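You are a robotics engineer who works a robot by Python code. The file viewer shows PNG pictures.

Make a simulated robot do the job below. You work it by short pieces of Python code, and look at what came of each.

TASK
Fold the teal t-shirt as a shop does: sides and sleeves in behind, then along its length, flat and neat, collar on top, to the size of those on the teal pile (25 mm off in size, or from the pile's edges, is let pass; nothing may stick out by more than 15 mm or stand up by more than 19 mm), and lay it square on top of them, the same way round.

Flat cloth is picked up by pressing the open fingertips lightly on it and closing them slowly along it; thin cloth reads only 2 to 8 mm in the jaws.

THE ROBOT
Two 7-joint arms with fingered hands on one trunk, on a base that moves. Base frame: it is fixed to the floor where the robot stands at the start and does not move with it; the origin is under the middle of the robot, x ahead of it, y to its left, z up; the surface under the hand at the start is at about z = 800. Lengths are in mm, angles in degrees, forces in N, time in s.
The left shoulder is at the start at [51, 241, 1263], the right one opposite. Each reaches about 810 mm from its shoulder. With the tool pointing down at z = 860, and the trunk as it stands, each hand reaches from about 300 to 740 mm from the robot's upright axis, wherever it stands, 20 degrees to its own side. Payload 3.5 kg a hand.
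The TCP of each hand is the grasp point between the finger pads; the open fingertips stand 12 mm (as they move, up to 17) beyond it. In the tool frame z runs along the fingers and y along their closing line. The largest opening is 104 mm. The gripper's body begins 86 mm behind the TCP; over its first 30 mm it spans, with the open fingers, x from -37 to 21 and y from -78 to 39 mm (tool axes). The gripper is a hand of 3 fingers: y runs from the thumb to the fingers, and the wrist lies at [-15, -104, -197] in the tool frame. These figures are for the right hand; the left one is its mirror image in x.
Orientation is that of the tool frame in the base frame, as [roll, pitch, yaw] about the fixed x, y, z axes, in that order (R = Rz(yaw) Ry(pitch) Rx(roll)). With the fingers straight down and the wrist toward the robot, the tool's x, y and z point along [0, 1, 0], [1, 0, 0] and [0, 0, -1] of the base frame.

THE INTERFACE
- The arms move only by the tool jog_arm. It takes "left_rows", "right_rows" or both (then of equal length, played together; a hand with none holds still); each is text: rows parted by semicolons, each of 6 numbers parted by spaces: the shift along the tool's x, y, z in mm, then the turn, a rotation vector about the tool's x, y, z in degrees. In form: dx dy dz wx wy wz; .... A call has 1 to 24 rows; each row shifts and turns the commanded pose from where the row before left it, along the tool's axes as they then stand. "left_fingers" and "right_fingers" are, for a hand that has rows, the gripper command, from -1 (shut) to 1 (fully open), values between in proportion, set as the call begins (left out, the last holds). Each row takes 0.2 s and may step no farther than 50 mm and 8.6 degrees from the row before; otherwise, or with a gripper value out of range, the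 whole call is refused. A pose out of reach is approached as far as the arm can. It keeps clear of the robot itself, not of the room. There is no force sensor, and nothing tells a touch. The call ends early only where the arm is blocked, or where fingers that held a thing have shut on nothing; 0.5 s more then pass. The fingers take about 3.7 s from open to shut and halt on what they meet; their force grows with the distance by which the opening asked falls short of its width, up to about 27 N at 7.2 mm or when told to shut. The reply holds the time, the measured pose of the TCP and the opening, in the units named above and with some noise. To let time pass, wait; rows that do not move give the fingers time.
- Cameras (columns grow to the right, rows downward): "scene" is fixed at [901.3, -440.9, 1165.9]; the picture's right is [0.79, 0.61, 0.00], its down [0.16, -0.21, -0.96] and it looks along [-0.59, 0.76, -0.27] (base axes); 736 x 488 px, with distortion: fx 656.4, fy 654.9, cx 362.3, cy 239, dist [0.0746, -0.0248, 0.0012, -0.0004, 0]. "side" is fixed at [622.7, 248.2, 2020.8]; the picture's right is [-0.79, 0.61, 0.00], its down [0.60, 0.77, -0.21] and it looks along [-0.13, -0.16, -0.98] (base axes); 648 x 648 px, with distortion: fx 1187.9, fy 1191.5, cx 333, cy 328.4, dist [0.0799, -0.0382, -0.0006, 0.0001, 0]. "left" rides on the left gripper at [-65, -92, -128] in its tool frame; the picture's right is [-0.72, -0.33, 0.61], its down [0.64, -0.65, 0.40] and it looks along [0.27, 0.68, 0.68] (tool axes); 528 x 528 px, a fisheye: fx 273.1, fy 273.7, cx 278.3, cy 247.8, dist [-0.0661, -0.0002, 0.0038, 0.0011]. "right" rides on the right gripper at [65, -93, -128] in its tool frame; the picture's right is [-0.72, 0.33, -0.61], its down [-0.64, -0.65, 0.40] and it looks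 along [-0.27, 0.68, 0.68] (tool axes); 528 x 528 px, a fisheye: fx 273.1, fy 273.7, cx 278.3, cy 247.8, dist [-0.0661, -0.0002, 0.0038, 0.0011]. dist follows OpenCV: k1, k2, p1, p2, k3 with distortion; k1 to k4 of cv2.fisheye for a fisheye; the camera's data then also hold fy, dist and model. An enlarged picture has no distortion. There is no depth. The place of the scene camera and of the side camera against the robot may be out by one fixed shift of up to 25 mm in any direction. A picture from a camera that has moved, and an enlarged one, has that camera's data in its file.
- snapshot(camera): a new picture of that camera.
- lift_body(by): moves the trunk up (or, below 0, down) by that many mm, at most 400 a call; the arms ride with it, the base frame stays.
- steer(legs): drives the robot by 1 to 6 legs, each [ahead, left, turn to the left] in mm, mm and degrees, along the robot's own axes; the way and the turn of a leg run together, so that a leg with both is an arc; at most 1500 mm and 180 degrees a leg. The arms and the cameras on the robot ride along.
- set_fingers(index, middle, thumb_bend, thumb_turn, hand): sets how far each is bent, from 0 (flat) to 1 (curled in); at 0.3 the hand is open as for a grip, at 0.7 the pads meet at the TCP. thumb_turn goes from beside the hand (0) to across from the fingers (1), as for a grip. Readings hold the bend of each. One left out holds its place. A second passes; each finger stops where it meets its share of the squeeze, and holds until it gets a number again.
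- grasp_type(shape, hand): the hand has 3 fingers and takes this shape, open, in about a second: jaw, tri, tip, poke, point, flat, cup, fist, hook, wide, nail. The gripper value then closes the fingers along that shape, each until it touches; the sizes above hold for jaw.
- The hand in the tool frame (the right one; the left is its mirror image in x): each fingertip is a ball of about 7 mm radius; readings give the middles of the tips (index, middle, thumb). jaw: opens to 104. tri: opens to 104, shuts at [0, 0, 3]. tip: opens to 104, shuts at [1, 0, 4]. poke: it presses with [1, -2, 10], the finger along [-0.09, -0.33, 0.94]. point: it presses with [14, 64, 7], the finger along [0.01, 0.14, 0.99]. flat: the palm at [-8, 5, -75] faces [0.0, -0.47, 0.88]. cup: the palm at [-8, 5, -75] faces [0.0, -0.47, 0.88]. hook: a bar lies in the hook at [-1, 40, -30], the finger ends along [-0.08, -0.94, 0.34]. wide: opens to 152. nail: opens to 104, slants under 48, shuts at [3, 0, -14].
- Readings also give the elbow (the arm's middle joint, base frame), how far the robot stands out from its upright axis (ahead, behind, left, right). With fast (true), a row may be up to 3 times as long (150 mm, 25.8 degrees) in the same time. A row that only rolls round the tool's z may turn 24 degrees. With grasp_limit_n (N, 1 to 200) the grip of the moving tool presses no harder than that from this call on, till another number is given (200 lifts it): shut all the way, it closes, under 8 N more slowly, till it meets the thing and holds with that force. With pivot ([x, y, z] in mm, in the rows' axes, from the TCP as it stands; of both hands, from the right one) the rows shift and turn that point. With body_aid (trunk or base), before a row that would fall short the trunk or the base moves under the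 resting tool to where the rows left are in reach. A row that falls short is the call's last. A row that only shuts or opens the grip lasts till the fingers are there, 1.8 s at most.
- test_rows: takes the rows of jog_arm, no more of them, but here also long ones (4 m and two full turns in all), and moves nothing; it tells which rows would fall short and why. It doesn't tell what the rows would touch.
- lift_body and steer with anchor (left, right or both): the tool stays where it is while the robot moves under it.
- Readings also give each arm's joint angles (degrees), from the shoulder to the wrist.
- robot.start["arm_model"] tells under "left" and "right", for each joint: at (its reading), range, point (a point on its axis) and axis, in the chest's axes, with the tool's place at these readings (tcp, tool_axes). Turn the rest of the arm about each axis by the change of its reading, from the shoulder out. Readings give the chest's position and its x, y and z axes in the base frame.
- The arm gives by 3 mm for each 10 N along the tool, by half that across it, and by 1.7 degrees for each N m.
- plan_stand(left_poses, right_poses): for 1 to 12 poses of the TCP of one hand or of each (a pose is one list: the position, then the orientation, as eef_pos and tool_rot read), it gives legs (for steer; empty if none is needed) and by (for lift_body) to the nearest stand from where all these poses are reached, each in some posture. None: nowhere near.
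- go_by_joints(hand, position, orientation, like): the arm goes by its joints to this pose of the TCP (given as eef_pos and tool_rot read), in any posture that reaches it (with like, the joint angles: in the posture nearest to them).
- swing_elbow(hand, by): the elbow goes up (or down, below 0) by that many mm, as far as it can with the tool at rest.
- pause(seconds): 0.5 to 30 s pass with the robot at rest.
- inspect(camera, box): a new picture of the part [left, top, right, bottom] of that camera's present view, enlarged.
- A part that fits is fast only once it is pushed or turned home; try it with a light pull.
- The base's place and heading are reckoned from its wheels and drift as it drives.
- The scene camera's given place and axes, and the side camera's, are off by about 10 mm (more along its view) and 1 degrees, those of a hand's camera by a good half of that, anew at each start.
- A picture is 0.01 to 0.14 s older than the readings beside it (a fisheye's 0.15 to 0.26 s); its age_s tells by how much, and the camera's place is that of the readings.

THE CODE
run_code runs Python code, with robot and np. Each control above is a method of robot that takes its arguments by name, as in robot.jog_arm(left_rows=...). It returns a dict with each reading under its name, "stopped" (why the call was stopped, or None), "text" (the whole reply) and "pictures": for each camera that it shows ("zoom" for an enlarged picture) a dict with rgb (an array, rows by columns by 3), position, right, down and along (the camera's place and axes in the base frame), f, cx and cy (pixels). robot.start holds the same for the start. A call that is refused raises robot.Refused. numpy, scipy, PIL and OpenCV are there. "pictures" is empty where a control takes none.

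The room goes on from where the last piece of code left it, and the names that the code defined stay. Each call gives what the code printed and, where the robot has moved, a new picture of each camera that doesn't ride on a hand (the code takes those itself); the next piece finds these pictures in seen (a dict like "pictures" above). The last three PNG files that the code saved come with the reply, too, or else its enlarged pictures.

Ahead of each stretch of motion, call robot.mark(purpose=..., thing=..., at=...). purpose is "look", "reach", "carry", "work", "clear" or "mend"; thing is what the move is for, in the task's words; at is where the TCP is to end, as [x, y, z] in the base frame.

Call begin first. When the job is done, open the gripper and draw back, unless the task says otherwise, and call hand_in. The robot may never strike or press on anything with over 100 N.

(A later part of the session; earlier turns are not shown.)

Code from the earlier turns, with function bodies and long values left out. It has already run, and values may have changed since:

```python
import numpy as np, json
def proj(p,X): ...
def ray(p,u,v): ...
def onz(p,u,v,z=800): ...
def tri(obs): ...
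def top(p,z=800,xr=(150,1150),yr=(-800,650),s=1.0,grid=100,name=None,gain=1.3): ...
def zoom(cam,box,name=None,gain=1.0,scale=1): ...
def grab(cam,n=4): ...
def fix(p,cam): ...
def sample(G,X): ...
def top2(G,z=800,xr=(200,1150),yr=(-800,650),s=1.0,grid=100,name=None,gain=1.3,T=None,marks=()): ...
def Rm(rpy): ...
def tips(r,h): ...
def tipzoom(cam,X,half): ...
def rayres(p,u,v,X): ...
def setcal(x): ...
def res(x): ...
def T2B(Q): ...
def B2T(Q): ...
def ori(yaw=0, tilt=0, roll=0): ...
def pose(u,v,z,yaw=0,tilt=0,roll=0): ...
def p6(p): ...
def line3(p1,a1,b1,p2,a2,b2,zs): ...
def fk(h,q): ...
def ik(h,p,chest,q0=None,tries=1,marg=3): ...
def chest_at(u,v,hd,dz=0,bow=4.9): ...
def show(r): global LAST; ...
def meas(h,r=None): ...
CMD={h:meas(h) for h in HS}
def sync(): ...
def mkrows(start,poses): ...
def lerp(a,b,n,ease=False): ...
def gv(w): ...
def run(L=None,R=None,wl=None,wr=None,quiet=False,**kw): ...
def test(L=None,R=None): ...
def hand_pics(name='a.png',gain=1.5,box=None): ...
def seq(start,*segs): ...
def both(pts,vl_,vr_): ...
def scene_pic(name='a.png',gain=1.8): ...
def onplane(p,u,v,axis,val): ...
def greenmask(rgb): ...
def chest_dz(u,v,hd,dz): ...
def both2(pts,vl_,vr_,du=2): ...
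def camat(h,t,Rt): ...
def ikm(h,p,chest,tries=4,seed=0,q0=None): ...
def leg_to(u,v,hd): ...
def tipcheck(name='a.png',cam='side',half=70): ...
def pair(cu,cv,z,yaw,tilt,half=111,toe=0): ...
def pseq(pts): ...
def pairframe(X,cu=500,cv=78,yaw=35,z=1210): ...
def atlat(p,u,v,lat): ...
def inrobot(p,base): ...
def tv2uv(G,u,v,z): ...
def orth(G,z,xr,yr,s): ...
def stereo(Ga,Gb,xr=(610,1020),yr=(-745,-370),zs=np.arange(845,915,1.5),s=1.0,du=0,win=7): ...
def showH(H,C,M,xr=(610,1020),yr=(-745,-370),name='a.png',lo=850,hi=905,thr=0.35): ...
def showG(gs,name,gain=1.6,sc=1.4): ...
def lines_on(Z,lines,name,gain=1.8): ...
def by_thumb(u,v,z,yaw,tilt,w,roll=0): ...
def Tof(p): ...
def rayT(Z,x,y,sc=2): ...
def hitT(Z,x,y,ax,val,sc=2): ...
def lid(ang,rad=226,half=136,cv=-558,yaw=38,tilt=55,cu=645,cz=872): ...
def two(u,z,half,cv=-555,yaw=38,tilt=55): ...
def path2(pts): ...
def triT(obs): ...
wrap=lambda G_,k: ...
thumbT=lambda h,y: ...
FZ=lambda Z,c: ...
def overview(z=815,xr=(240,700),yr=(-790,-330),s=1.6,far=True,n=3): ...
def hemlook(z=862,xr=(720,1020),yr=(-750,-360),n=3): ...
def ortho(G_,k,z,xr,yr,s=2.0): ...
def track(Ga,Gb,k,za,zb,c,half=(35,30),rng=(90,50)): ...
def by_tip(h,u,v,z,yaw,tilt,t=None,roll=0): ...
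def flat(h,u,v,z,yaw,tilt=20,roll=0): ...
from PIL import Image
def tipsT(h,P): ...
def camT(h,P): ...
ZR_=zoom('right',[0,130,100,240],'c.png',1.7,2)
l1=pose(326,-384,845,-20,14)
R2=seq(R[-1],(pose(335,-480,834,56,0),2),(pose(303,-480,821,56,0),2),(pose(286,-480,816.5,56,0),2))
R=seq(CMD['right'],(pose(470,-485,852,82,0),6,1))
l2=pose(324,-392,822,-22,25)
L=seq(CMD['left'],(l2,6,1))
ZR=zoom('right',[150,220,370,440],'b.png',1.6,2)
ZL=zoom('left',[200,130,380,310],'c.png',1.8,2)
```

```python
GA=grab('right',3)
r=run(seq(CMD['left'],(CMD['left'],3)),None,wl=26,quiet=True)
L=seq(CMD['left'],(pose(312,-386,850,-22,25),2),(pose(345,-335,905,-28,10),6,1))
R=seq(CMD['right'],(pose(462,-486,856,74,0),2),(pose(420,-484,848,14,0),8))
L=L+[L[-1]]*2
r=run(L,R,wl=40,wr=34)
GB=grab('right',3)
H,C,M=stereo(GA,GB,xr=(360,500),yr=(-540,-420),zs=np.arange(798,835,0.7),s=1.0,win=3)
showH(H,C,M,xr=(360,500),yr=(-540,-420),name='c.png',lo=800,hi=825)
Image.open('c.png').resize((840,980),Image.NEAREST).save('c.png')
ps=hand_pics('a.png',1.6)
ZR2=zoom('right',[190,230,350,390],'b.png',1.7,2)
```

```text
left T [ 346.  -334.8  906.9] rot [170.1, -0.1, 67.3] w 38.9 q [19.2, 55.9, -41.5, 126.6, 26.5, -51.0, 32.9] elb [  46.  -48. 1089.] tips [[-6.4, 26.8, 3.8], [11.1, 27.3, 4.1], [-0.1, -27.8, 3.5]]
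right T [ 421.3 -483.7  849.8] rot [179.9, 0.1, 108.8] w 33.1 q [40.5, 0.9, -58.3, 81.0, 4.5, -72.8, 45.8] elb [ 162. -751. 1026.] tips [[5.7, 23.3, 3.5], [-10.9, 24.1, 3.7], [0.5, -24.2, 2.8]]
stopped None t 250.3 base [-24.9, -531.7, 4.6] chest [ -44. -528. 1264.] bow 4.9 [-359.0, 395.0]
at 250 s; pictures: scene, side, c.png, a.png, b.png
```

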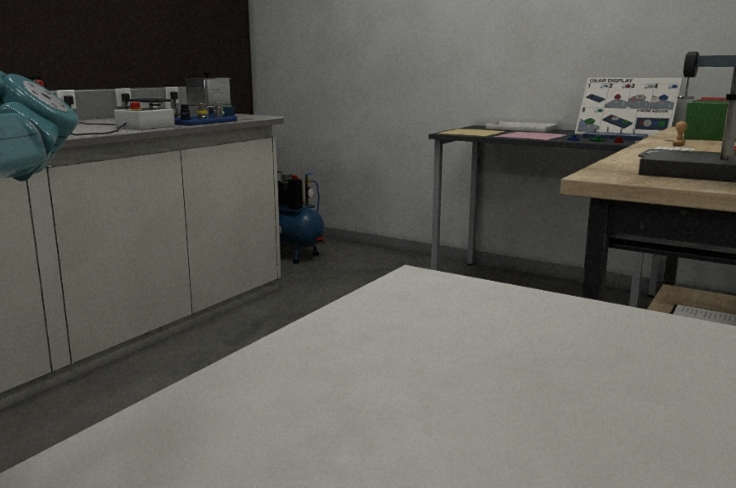

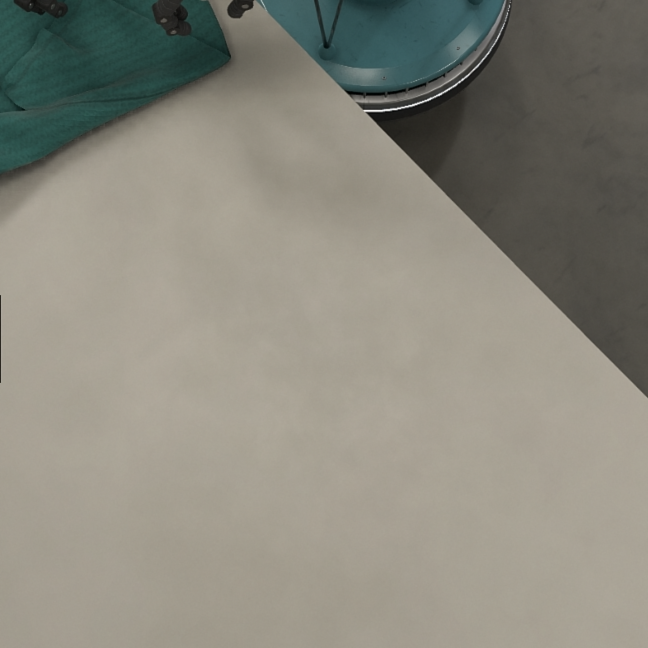

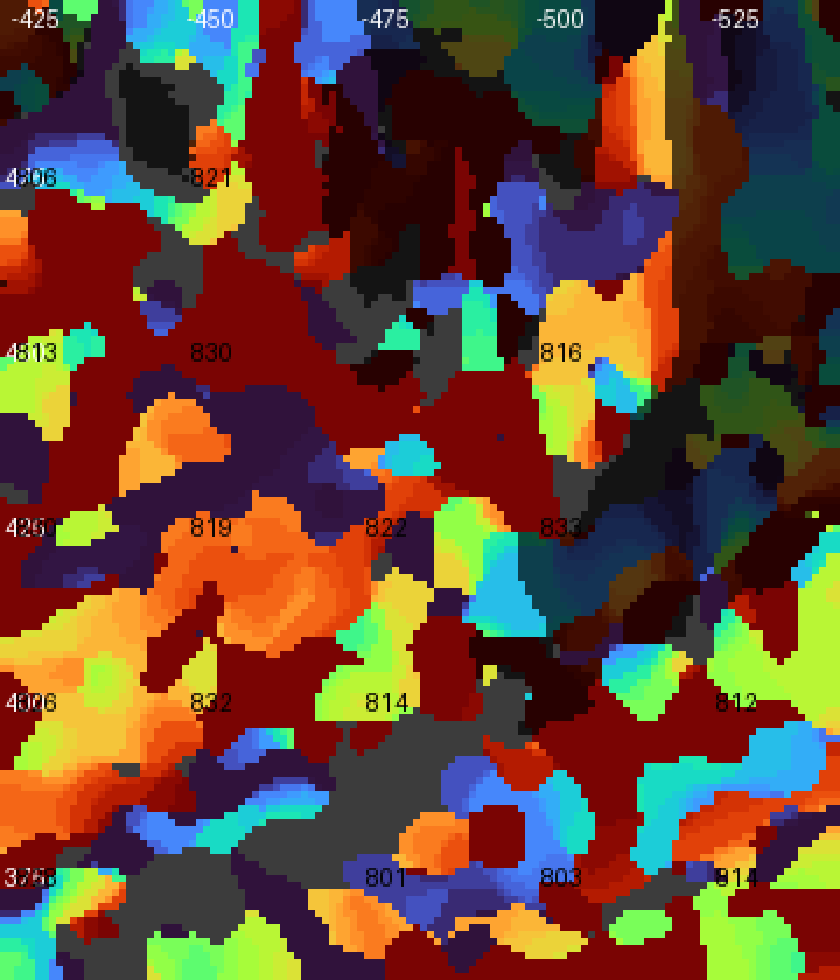

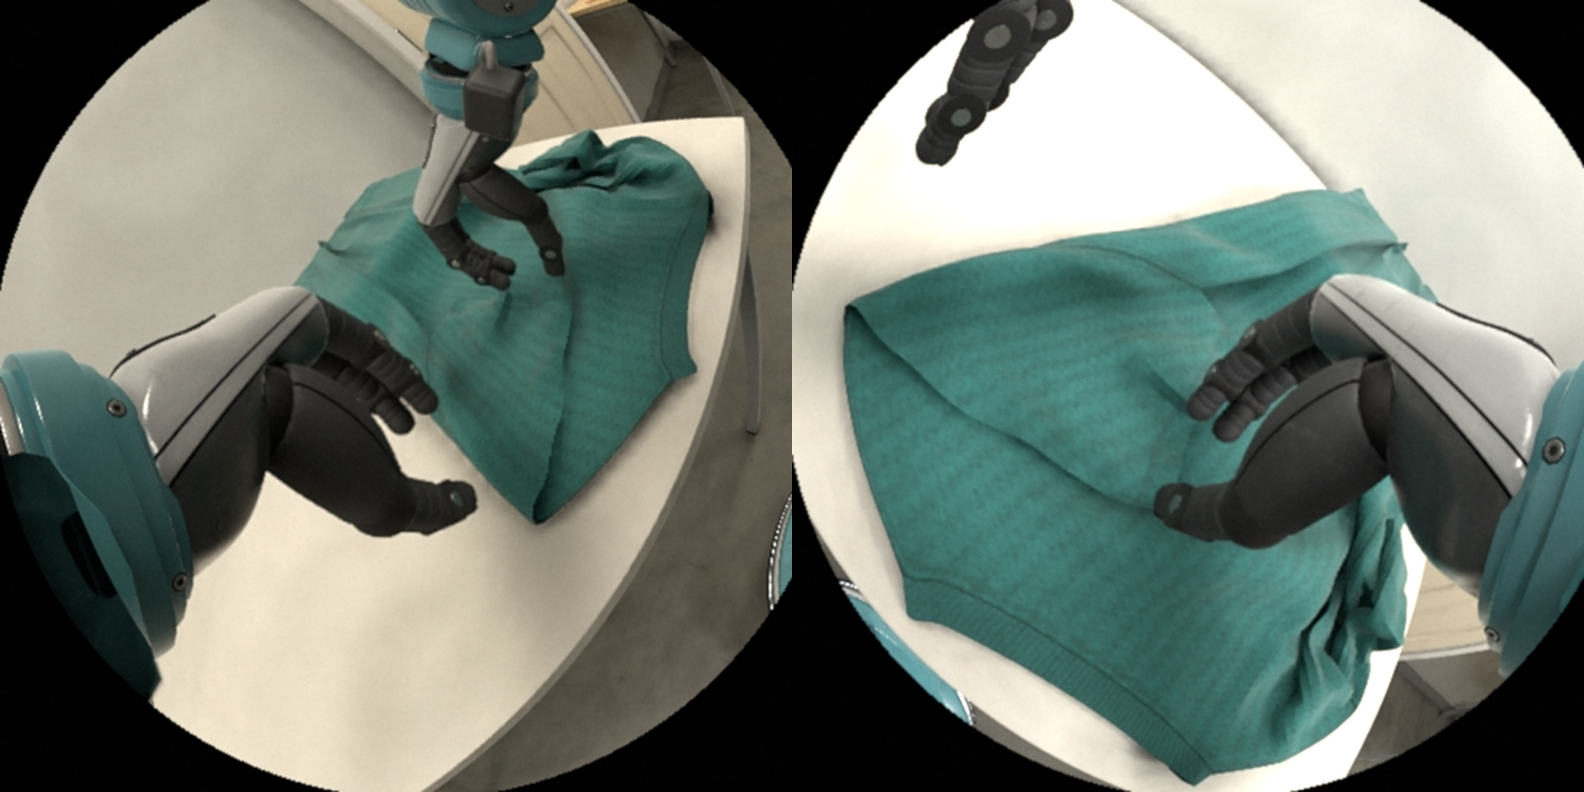

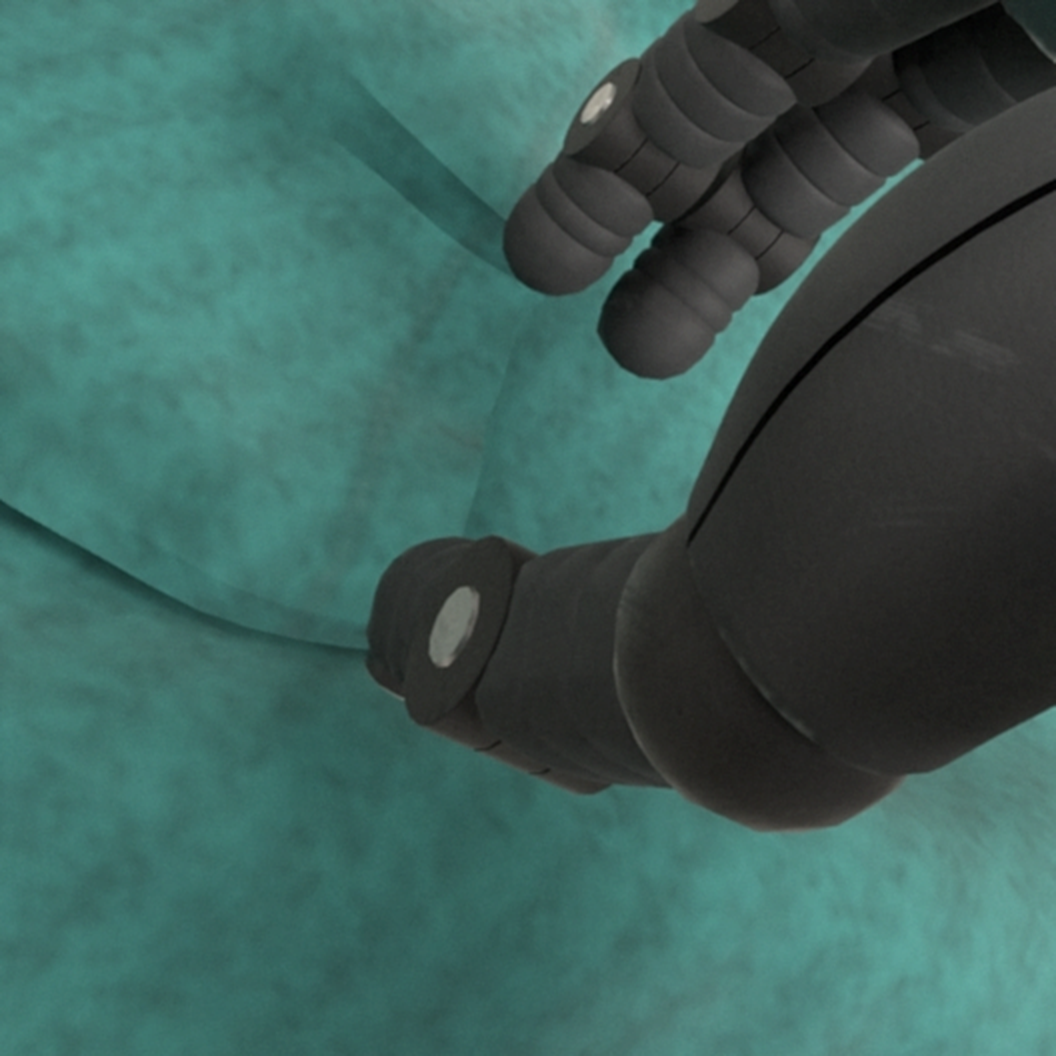

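```python
GL=grab('left',3)
H,C,M=stereo(GL,GB,xr=(280,580),yr=(-600,-330),zs=np.arange(798,840,0.8),s=1.0,win=4)
showH(H,C,M,xr=(280,580),yr=(-600,-330),name='c.png',lo=800,hi=835)
Image.fromarray(np.hstack([np.array(top2(g_,z=810,xr=(260,600),yr=(-590,-320),s=3,grid=25,T=T2B,gain=1.8)) for g_ in [GL,GB]])).save('a.png')
ZL=zoom('left',[300,150,420,270],'b.png',1.8,2)
```

```text
at 250 s; pictures: c.png, a.png, b.png
```

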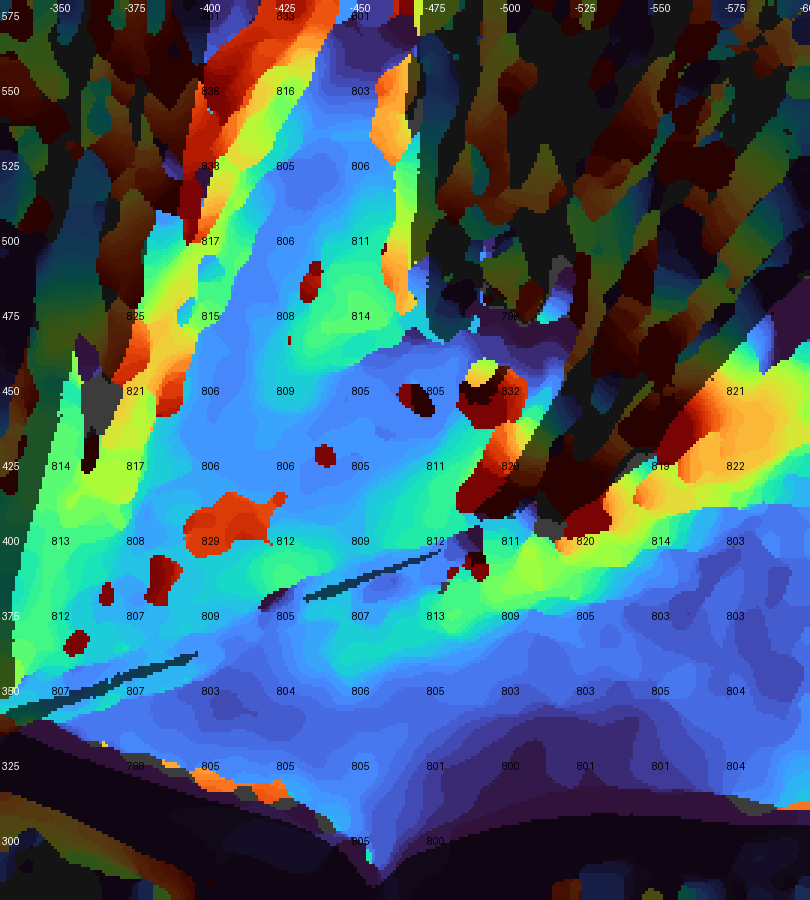

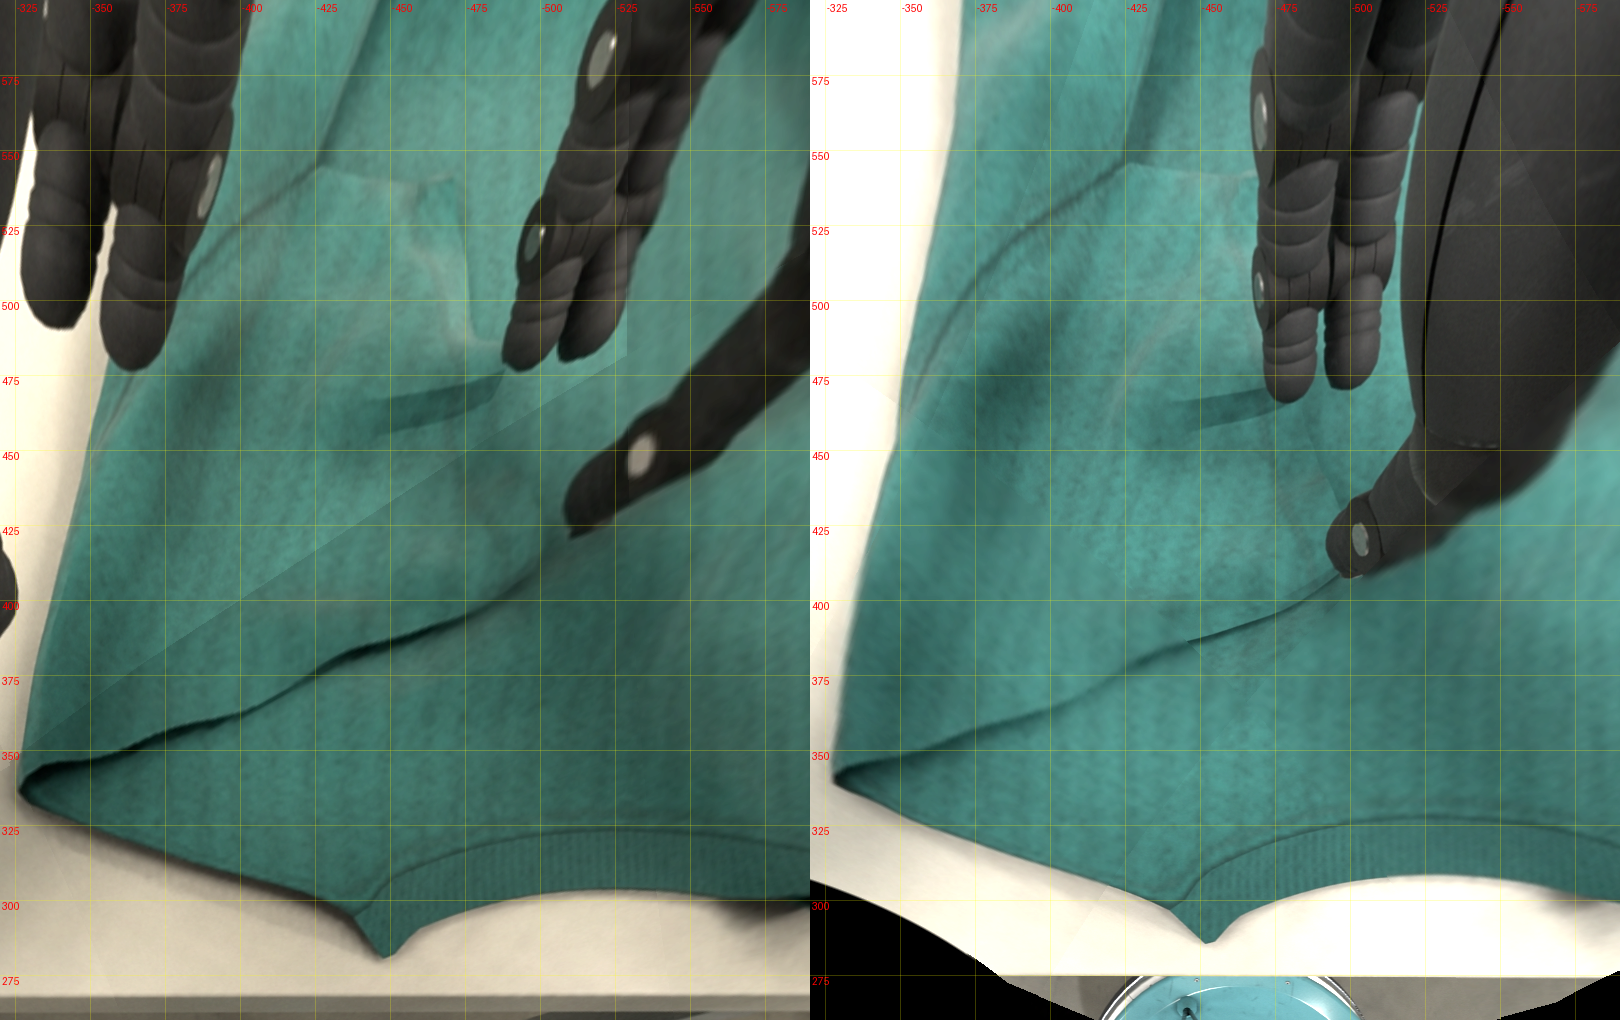

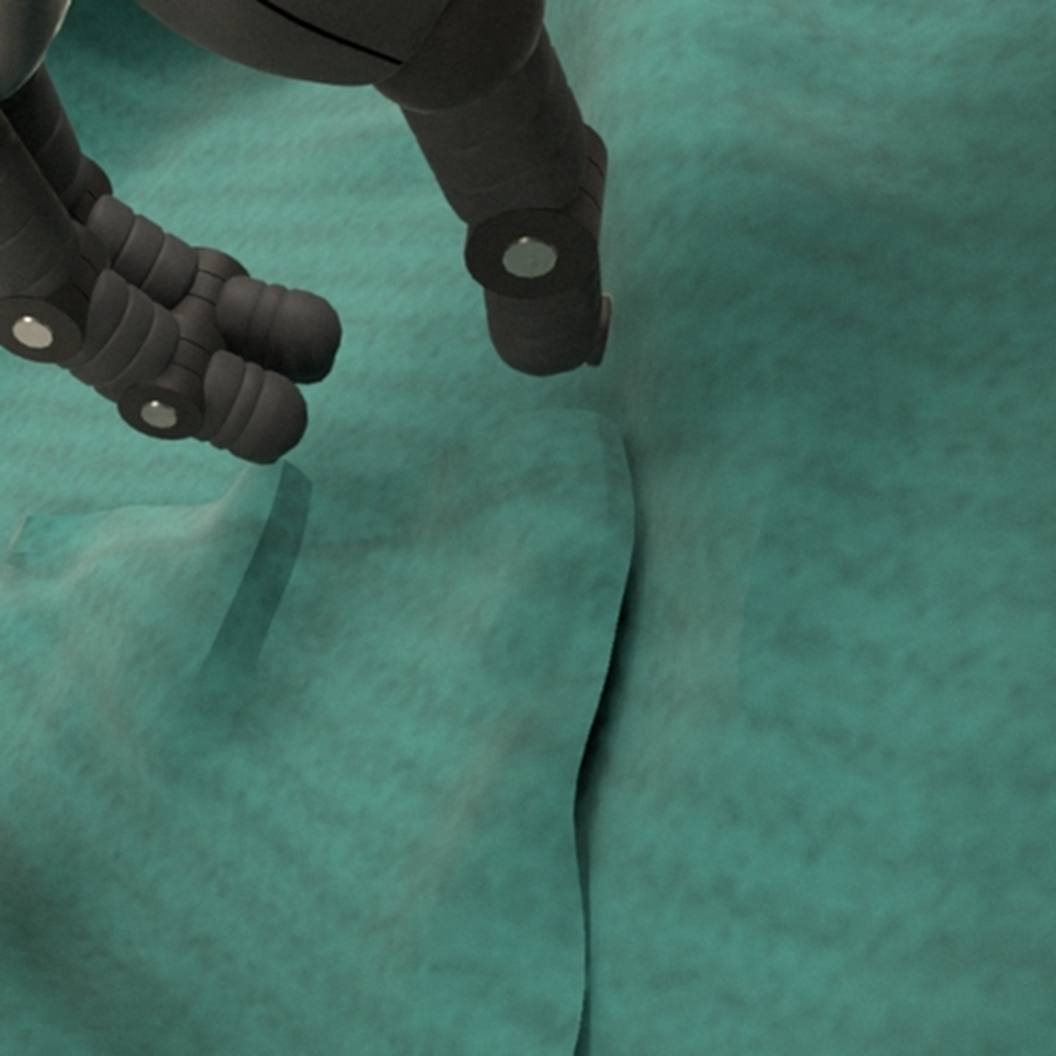

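```python
g=pose(471,-467,816.5,18,0)
robot.mark(purpose='mend',thing='teal t-shirt (left sleeve cuff)',at=[float(x) for x in g[0]])
r=run(None,seq(CMD['right'],(pose(468,-469,838,18,0),3),(g,3,1)),wr=24,quiet=True); print(B2T(r['right_eef_pos']).round(1))
r=run(None,seq(g,(g,1)),wr=0,quiet=True); print(r['right_gripper_width'],r['right_fingertips'],r['clock'])
r=run(None,seq(g,(pose(472,-476,850,18,0),3,1)))
ps=hand_pics('a.png',1.6)
ZL=zoom('left',[250,120,400,270],'b.png',1.8,2)
```

```text
[ 472.4 -466.7  818.2]
0.0 [[5.0, 4.5, 5.4], [-11.3, 2.4, 4.4], [-1.0, -8.5, 4.5]] 253.7
left T [ 345.9 -334.9  906.9] rot [170.1, -0.1, 67.3] w 38.9 q [19.1, 55.9, -41.5, 126.5, 26.4, -50.9, 32.9] elb [  46.  -48. 1089.] tips [[-6.4, 26.8, 3.8], [11.1, 27.3, 4.1], [-0.1, -27.8, 3.5]]
right T [ 473.3 -475.8  851.1] rot [-180.0, 0.0, 113.1] w 0.0 q [56.5, 0.9, -72.4, 65.0, 21.8, -60.0, 48.8] elb [ 216. -747. 1083.] tips [[8.9, 1.8, 3.5], [-10.3, 3.3, 4.7], [-1.1, -6.7, 3.9]]
stopped None t 254.7 base [-24.9, -531.7, 4.6] chest [ -44. -528. 1265.] bow 4.9 [-359.0, 395.0]
at 255 s; pictures: scene, side, a.png, b.png
```

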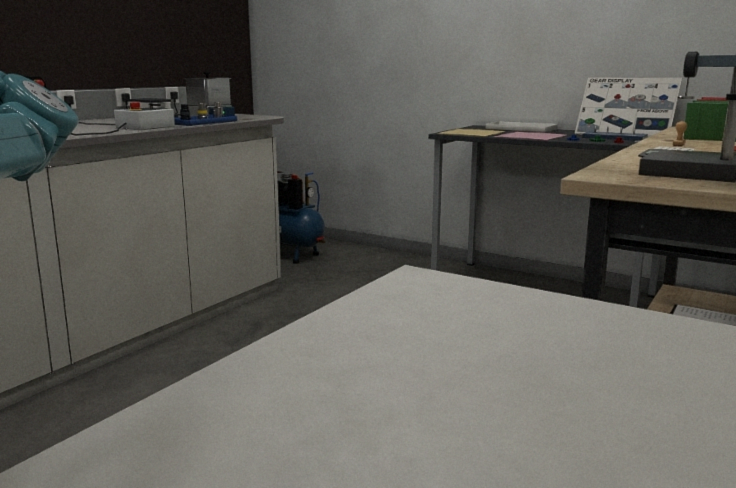

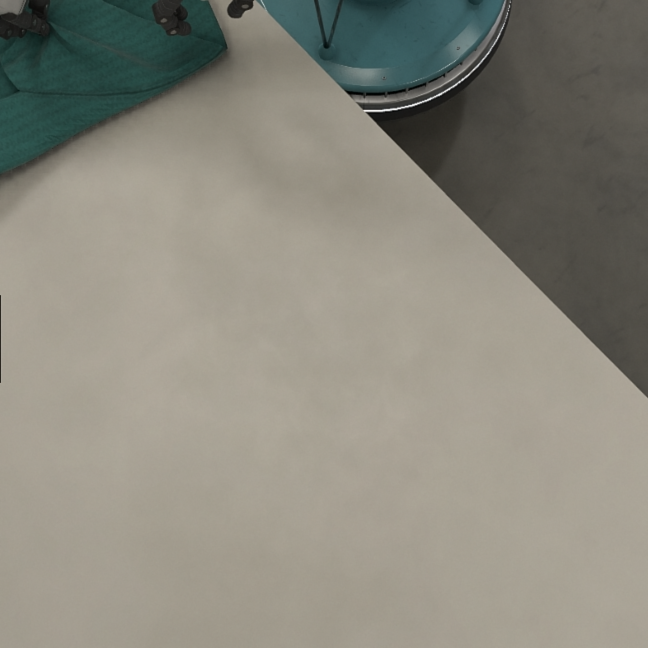

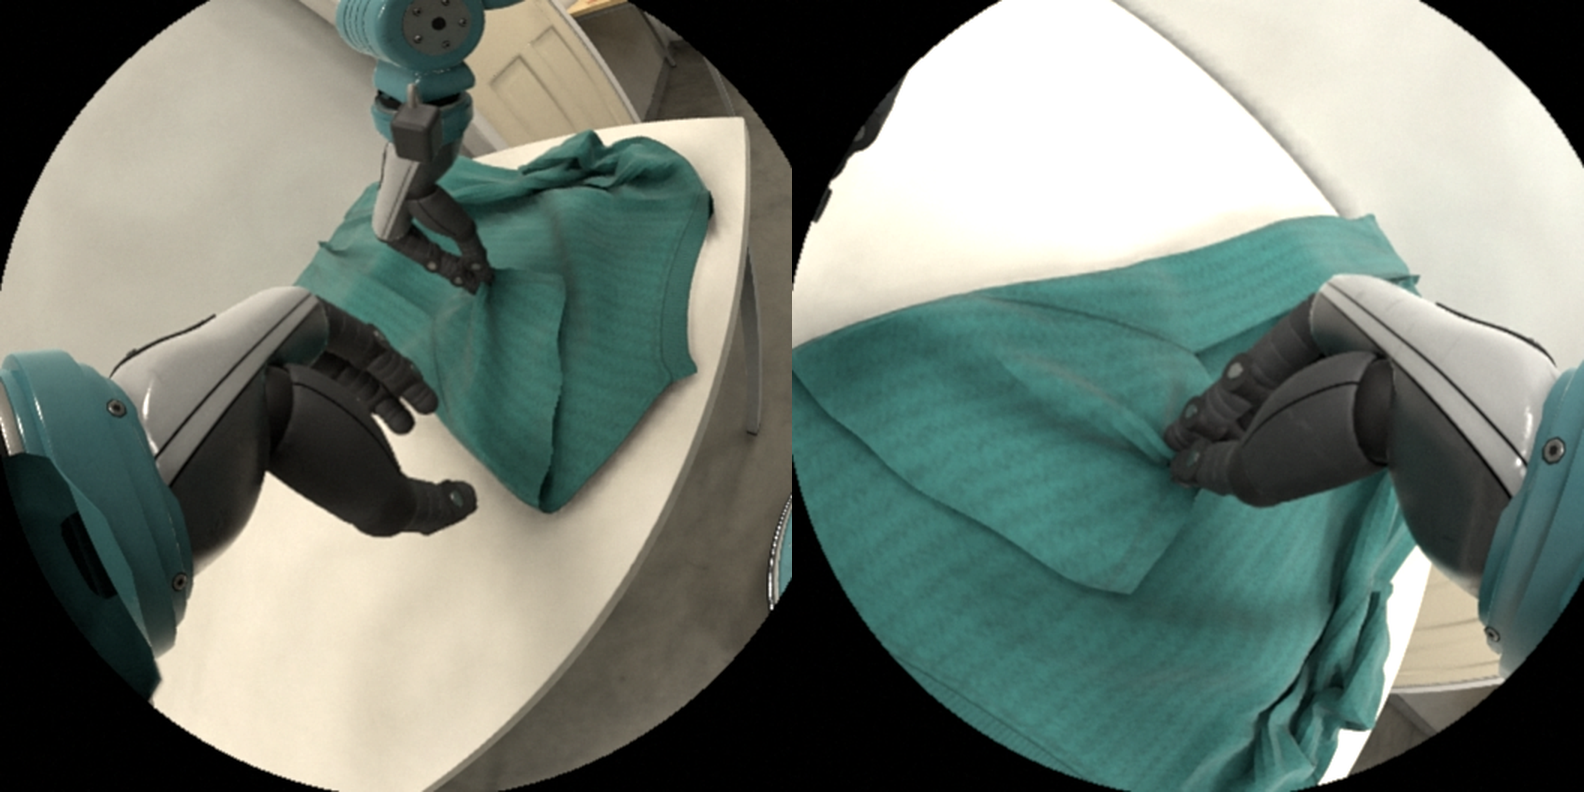

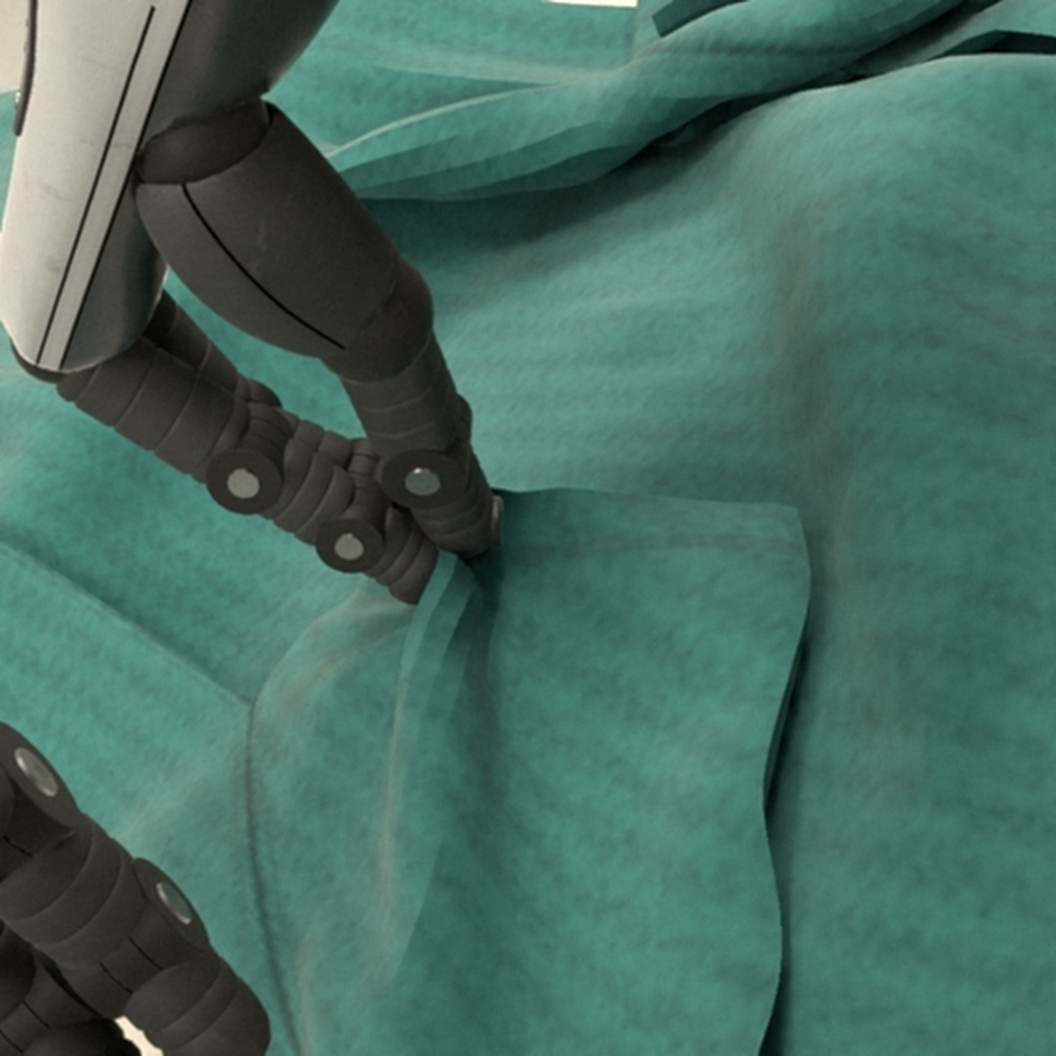

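```python
e=pose(480,-600,832,32,0)
robot.mark(purpose='mend',thing='teal t-shirt (fold the left side and sleeve in)',at=[float(x) for x in e[0]])
R=seq(CMD['right'],(pose(474,-505,880,22,0),2),(pose(477,-545,886,26,0),2),(pose(479,-580,868,30,0),2),(e,3))
r=run(None,R)
G=overview(z=812,xr=(250,700),yr=(-760,-320),far=False)
```

```text
left T [ 346.  -334.8  907. ] rot [170.1, -0.1, 67.3] w 38.9 q [19.2, 55.9, -41.4, 126.6, 26.5, -51.0, 33.0] elb [  46.  -48. 1089.] tips [[-6.4, 26.8, 3.8], [11.1, 27.3, 4.1], [-0.1, -27.8, 3.5]]
right T [ 480.9 -599.4  832.7] rot [-180.0, -0.1, 127.1] w 0.0 q [55.2, 21.9, -71.3, 74.5, 40.9, -47.0, 22.8] elb [ 202. -858. 1085.] tips [[8.9, 1.8, 3.5], [-10.3, 3.3, 4.7], [-1.3, -5.8, 3.0]]
stopped None t 257.1 base [-24.9, -531.7, 4.6] chest [ -44. -528. 1264.] bow 4.9 [-359.0, 395.0]
at 257 s; pictures: scene, side, b.png, a.png
```

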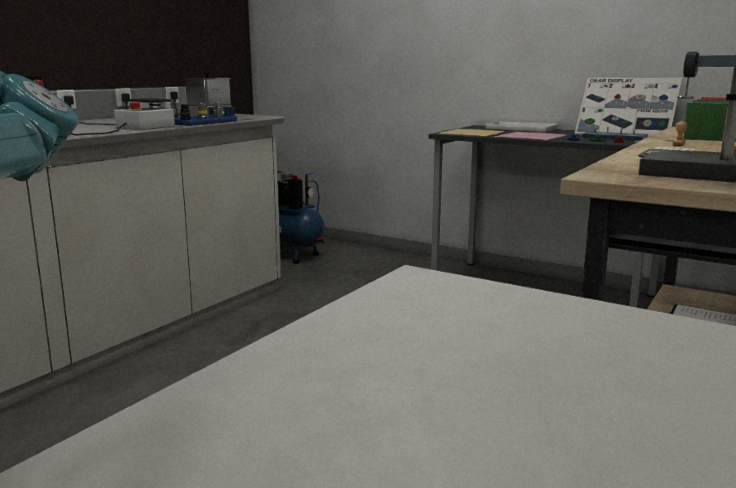

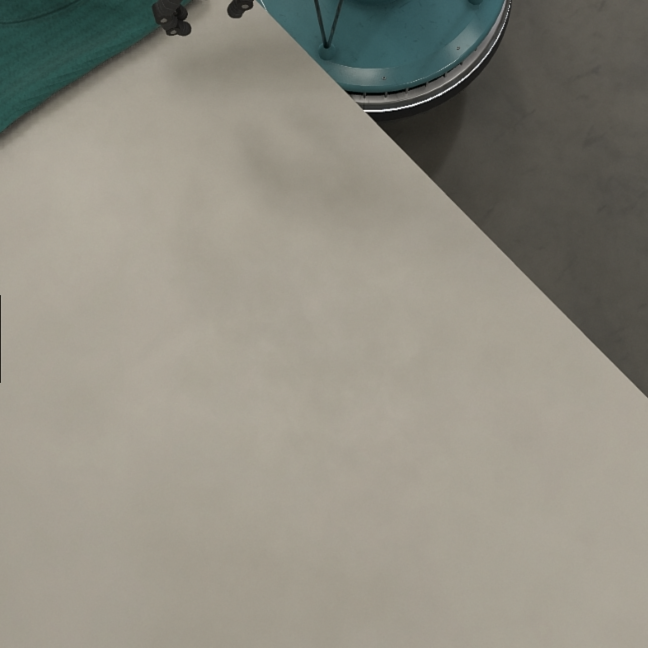

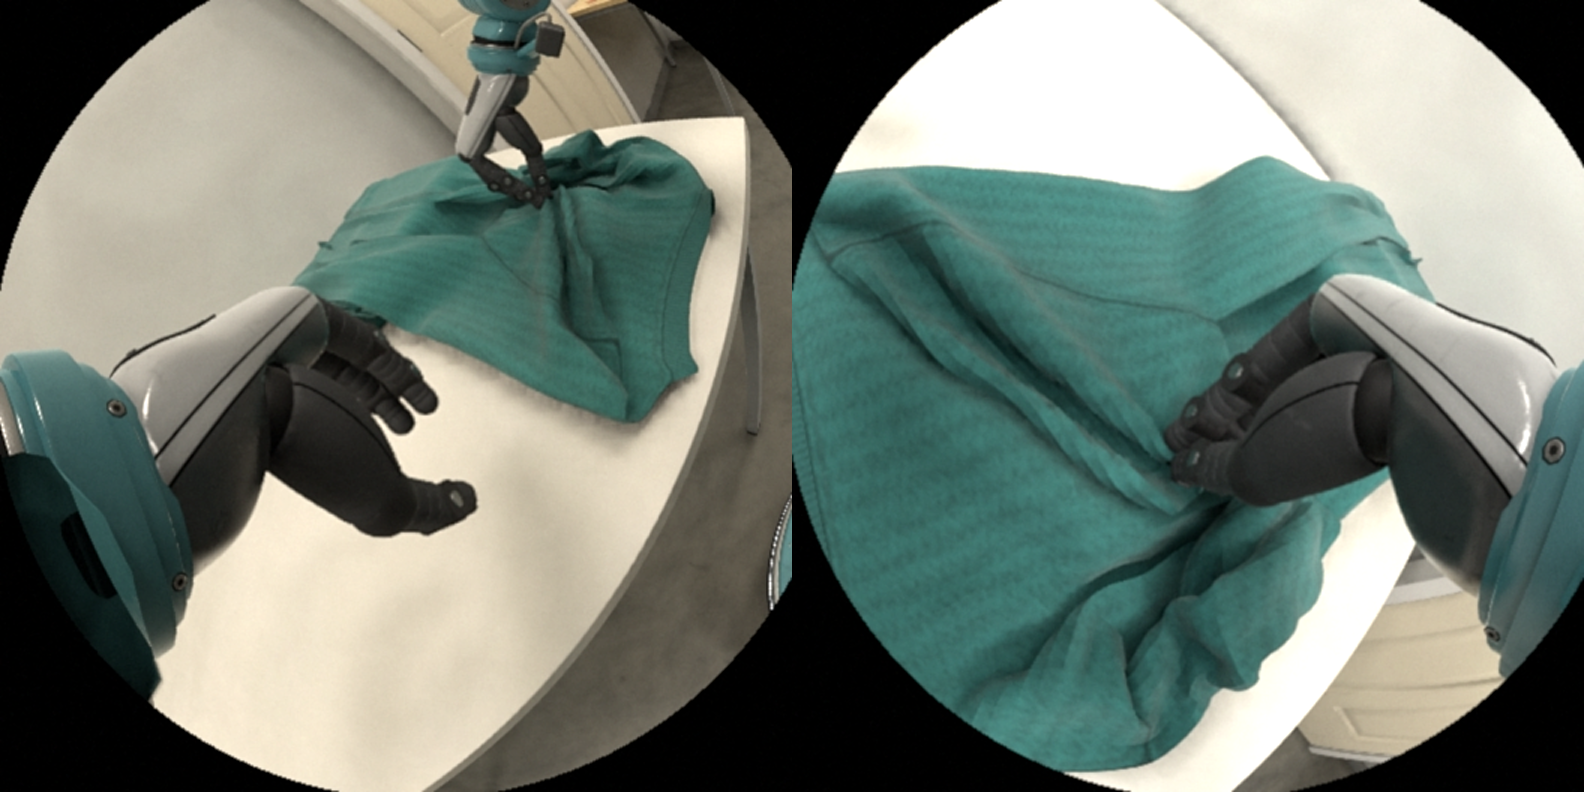

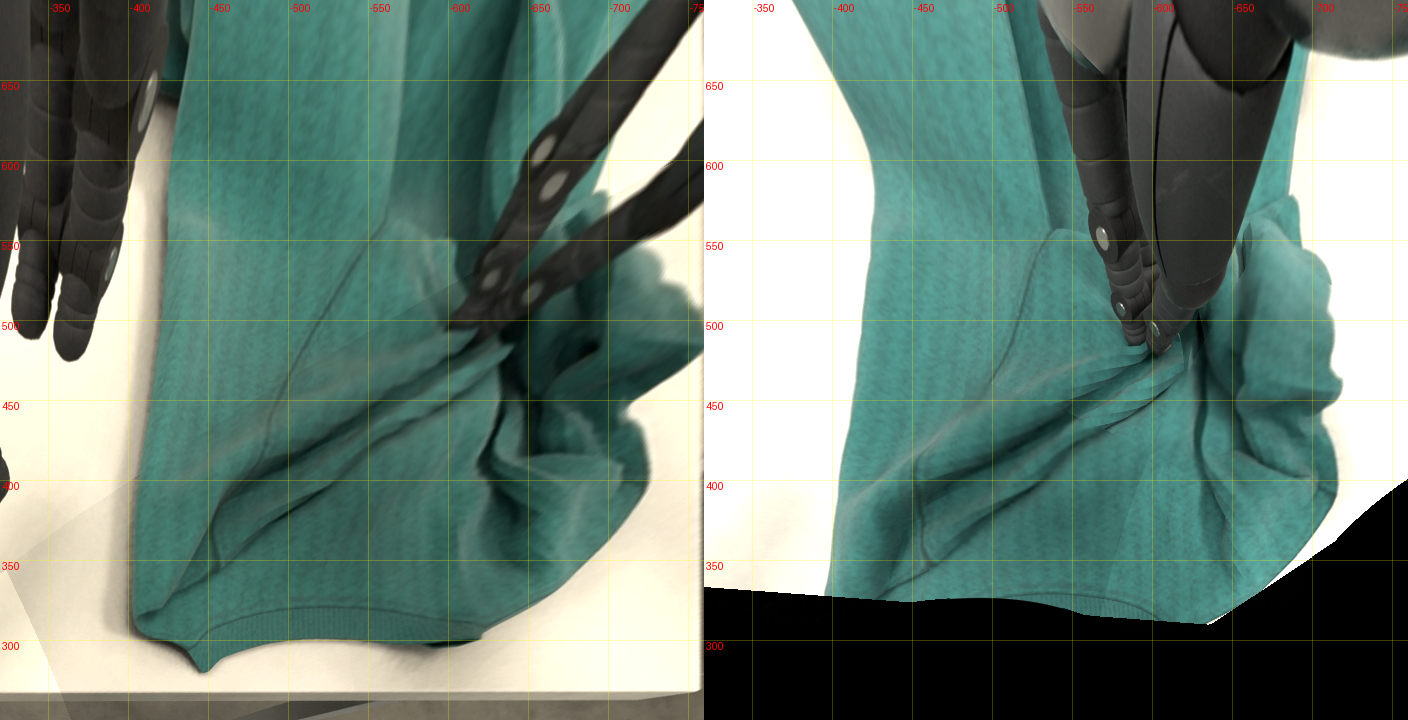

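```python
ZR=zoom('right',[60,140,320,400],'a.png',1.6,2)
ZL=zoom('left',[300,100,480,280],'b.png',1.8,2)
H,C,M=stereo(G['left'],G['right'],xr=(290,700),yr=(-720,-390),zs=np.arange(798,880,1.0),win=4)
showH(H,C,M,xr=(290,700),yr=(-720,-390),name='c.png',lo=800,hi=850)
```

```text
at 257 s; pictures: a.png, b.png, c.png
```

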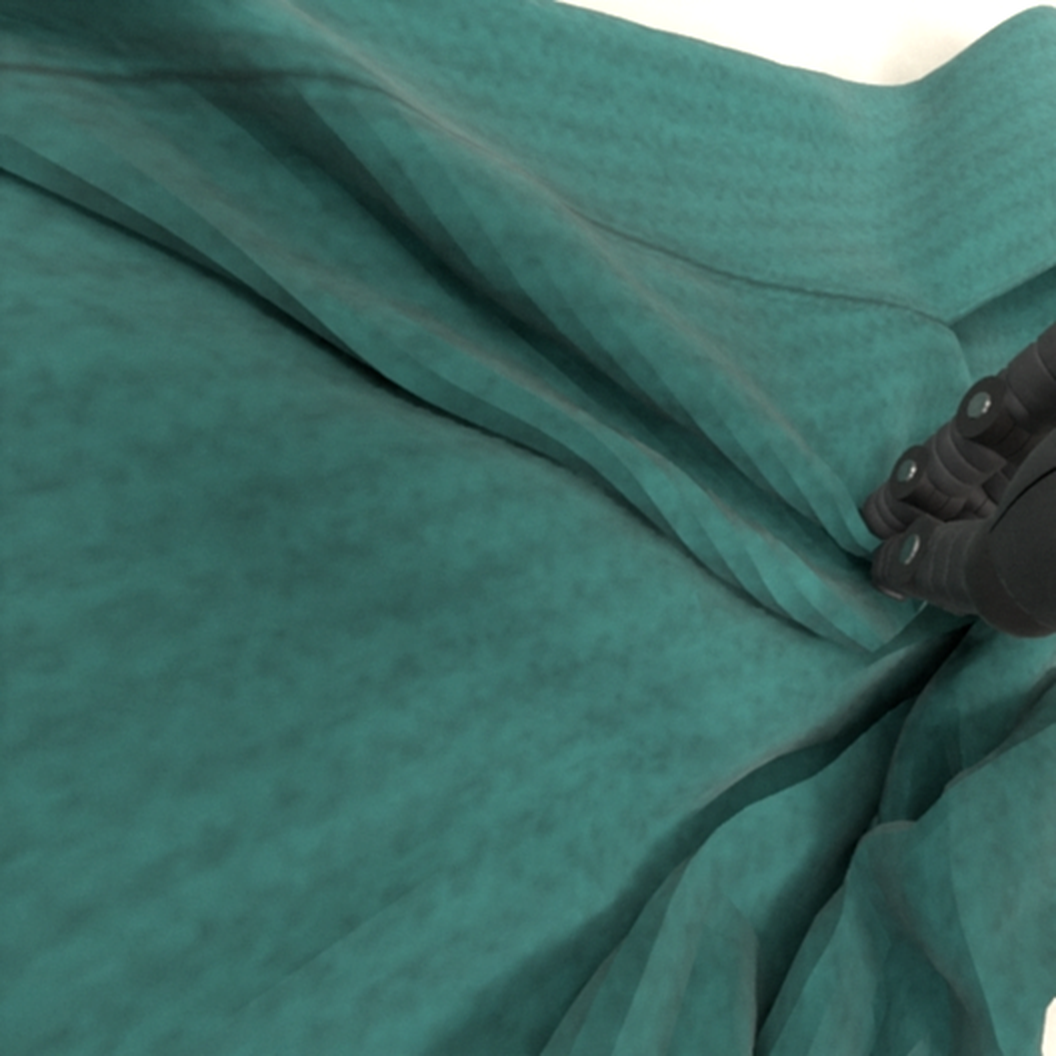

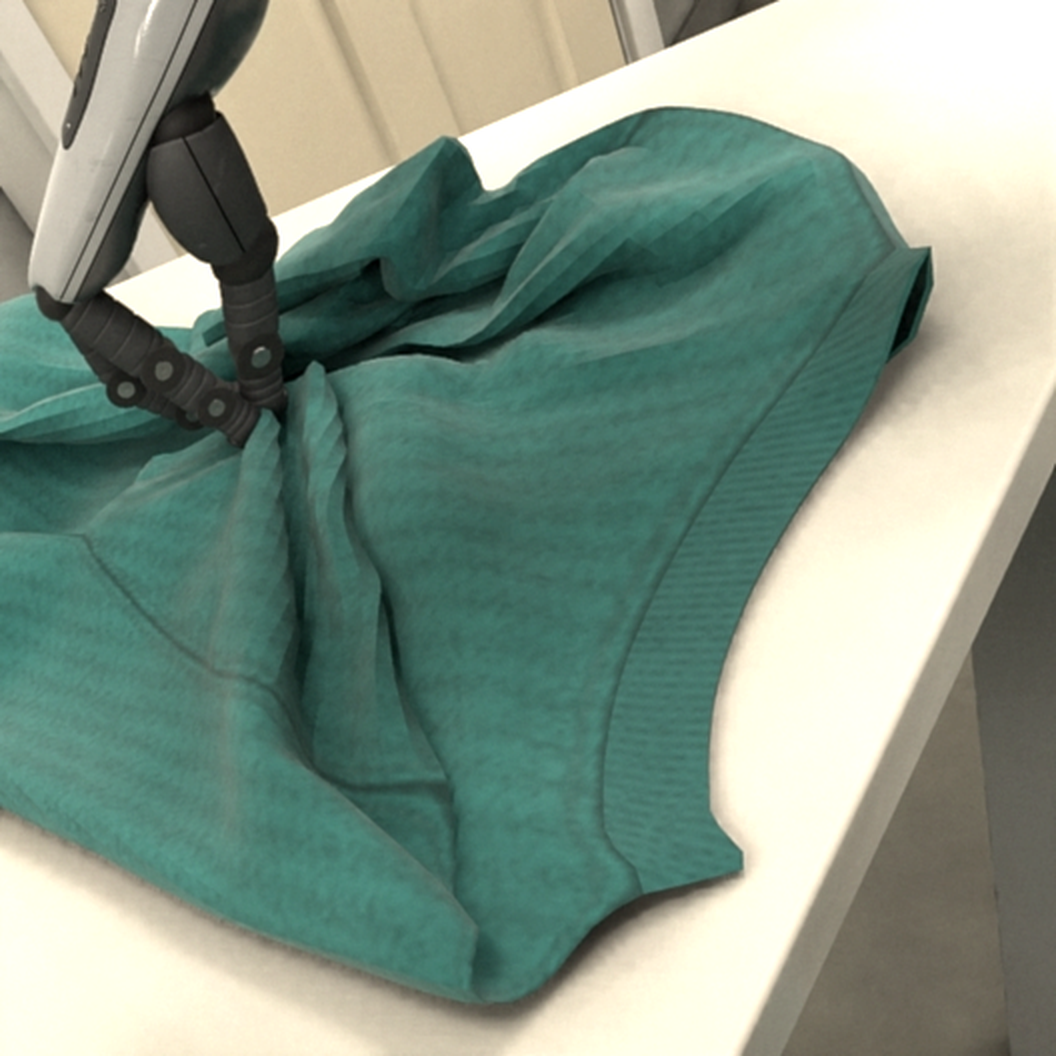

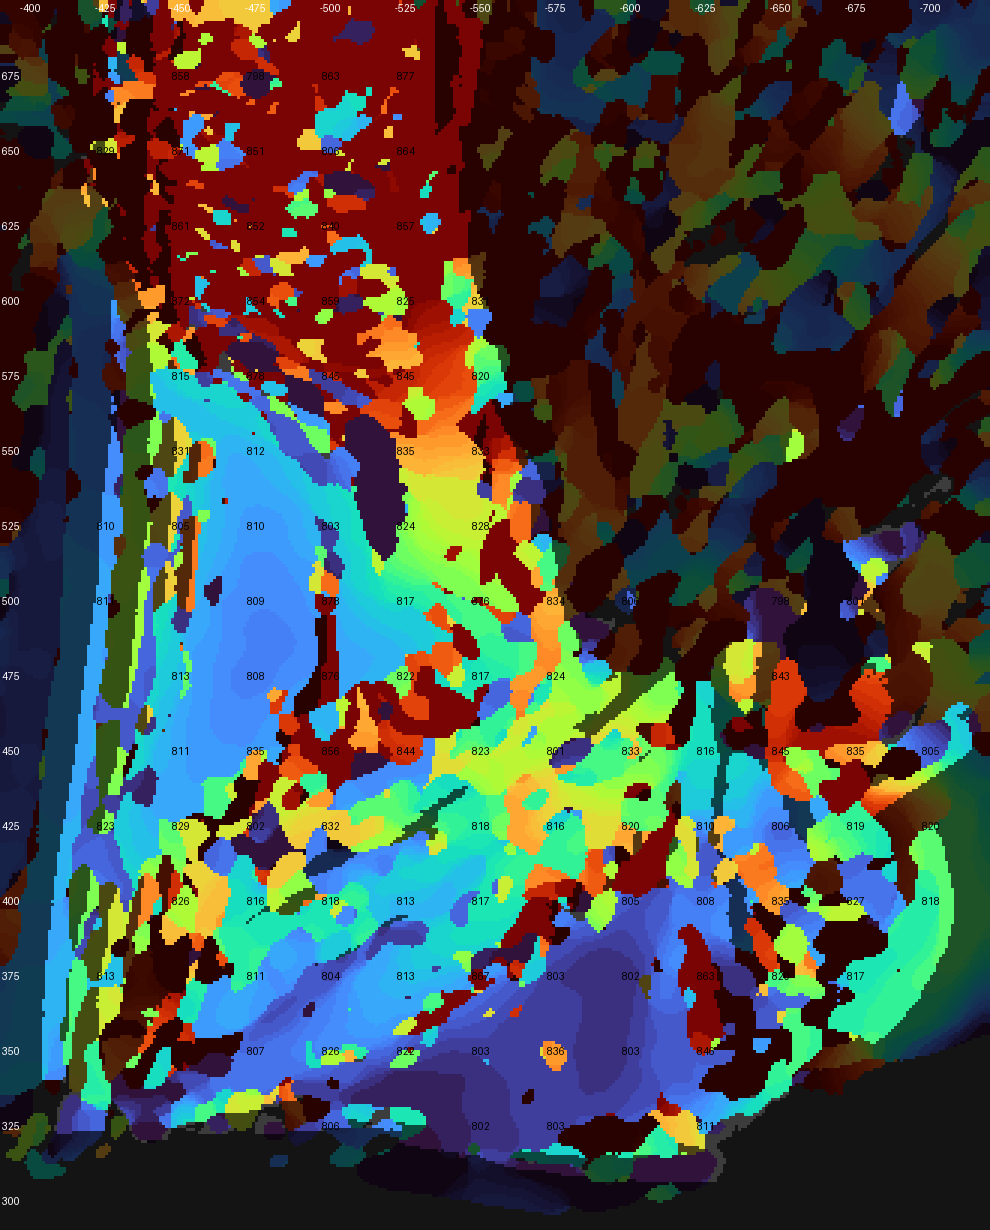

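```python
e=pose(479,-584,822,32,0)
r=run(None,seq(CMD['right'],(e,2,1)),quiet=True)
r=run(None,seq(e,(e,1)),wr=26,quiet=True)
robot.mark(purpose='mend',thing='teal t-shirt (right sleeve)',at=[float(x) for x in pose(490,-700,900)[0]])
R=seq(e,(pose(479,-586,862,32,0),2),(pose(470,-720,915,12,0),6,1))
L=seq(CMD['left'],(pose(400,-440,935,-20,4),8,1))
r=run(L,R,wr=40)
G=overview(z=812,xr=(250,700),yr=(-780,-340),far=False)
```

```text
left T [ 401.1 -440.   936.8] rot [175.6, -0.2, 75.3] w 38.9 q [37.2, 27.8, -48.3, 115.4, 19.8, -79.2, 37.2] elb [ 143. -167. 1040.] tips [[-6.4, 26.8, 3.8], [11.1, 27.3, 4.1], [-0.1, -27.8, 3.5]]
right T [ 470.8 -719.6  916.5] rot [180.0, 0.1, 107.0] w 39.6 q [54.6, 40.7, -62.4, 97.5, 37.1, -63.5, 41.6] elb [ 167. -947. 1115.] tips [[6.4, 26.6, 4.2], [-11.5, 27.1, 3.1], [-0.1, -27.9, 2.4]]
stopped None t 261.5 base [-24.9, -531.7, 4.6] chest [ -45. -528. 1265.] bow 4.9 [-359.0, 395.0]
at 261 s; pictures: scene, side, b.png, a.png
```

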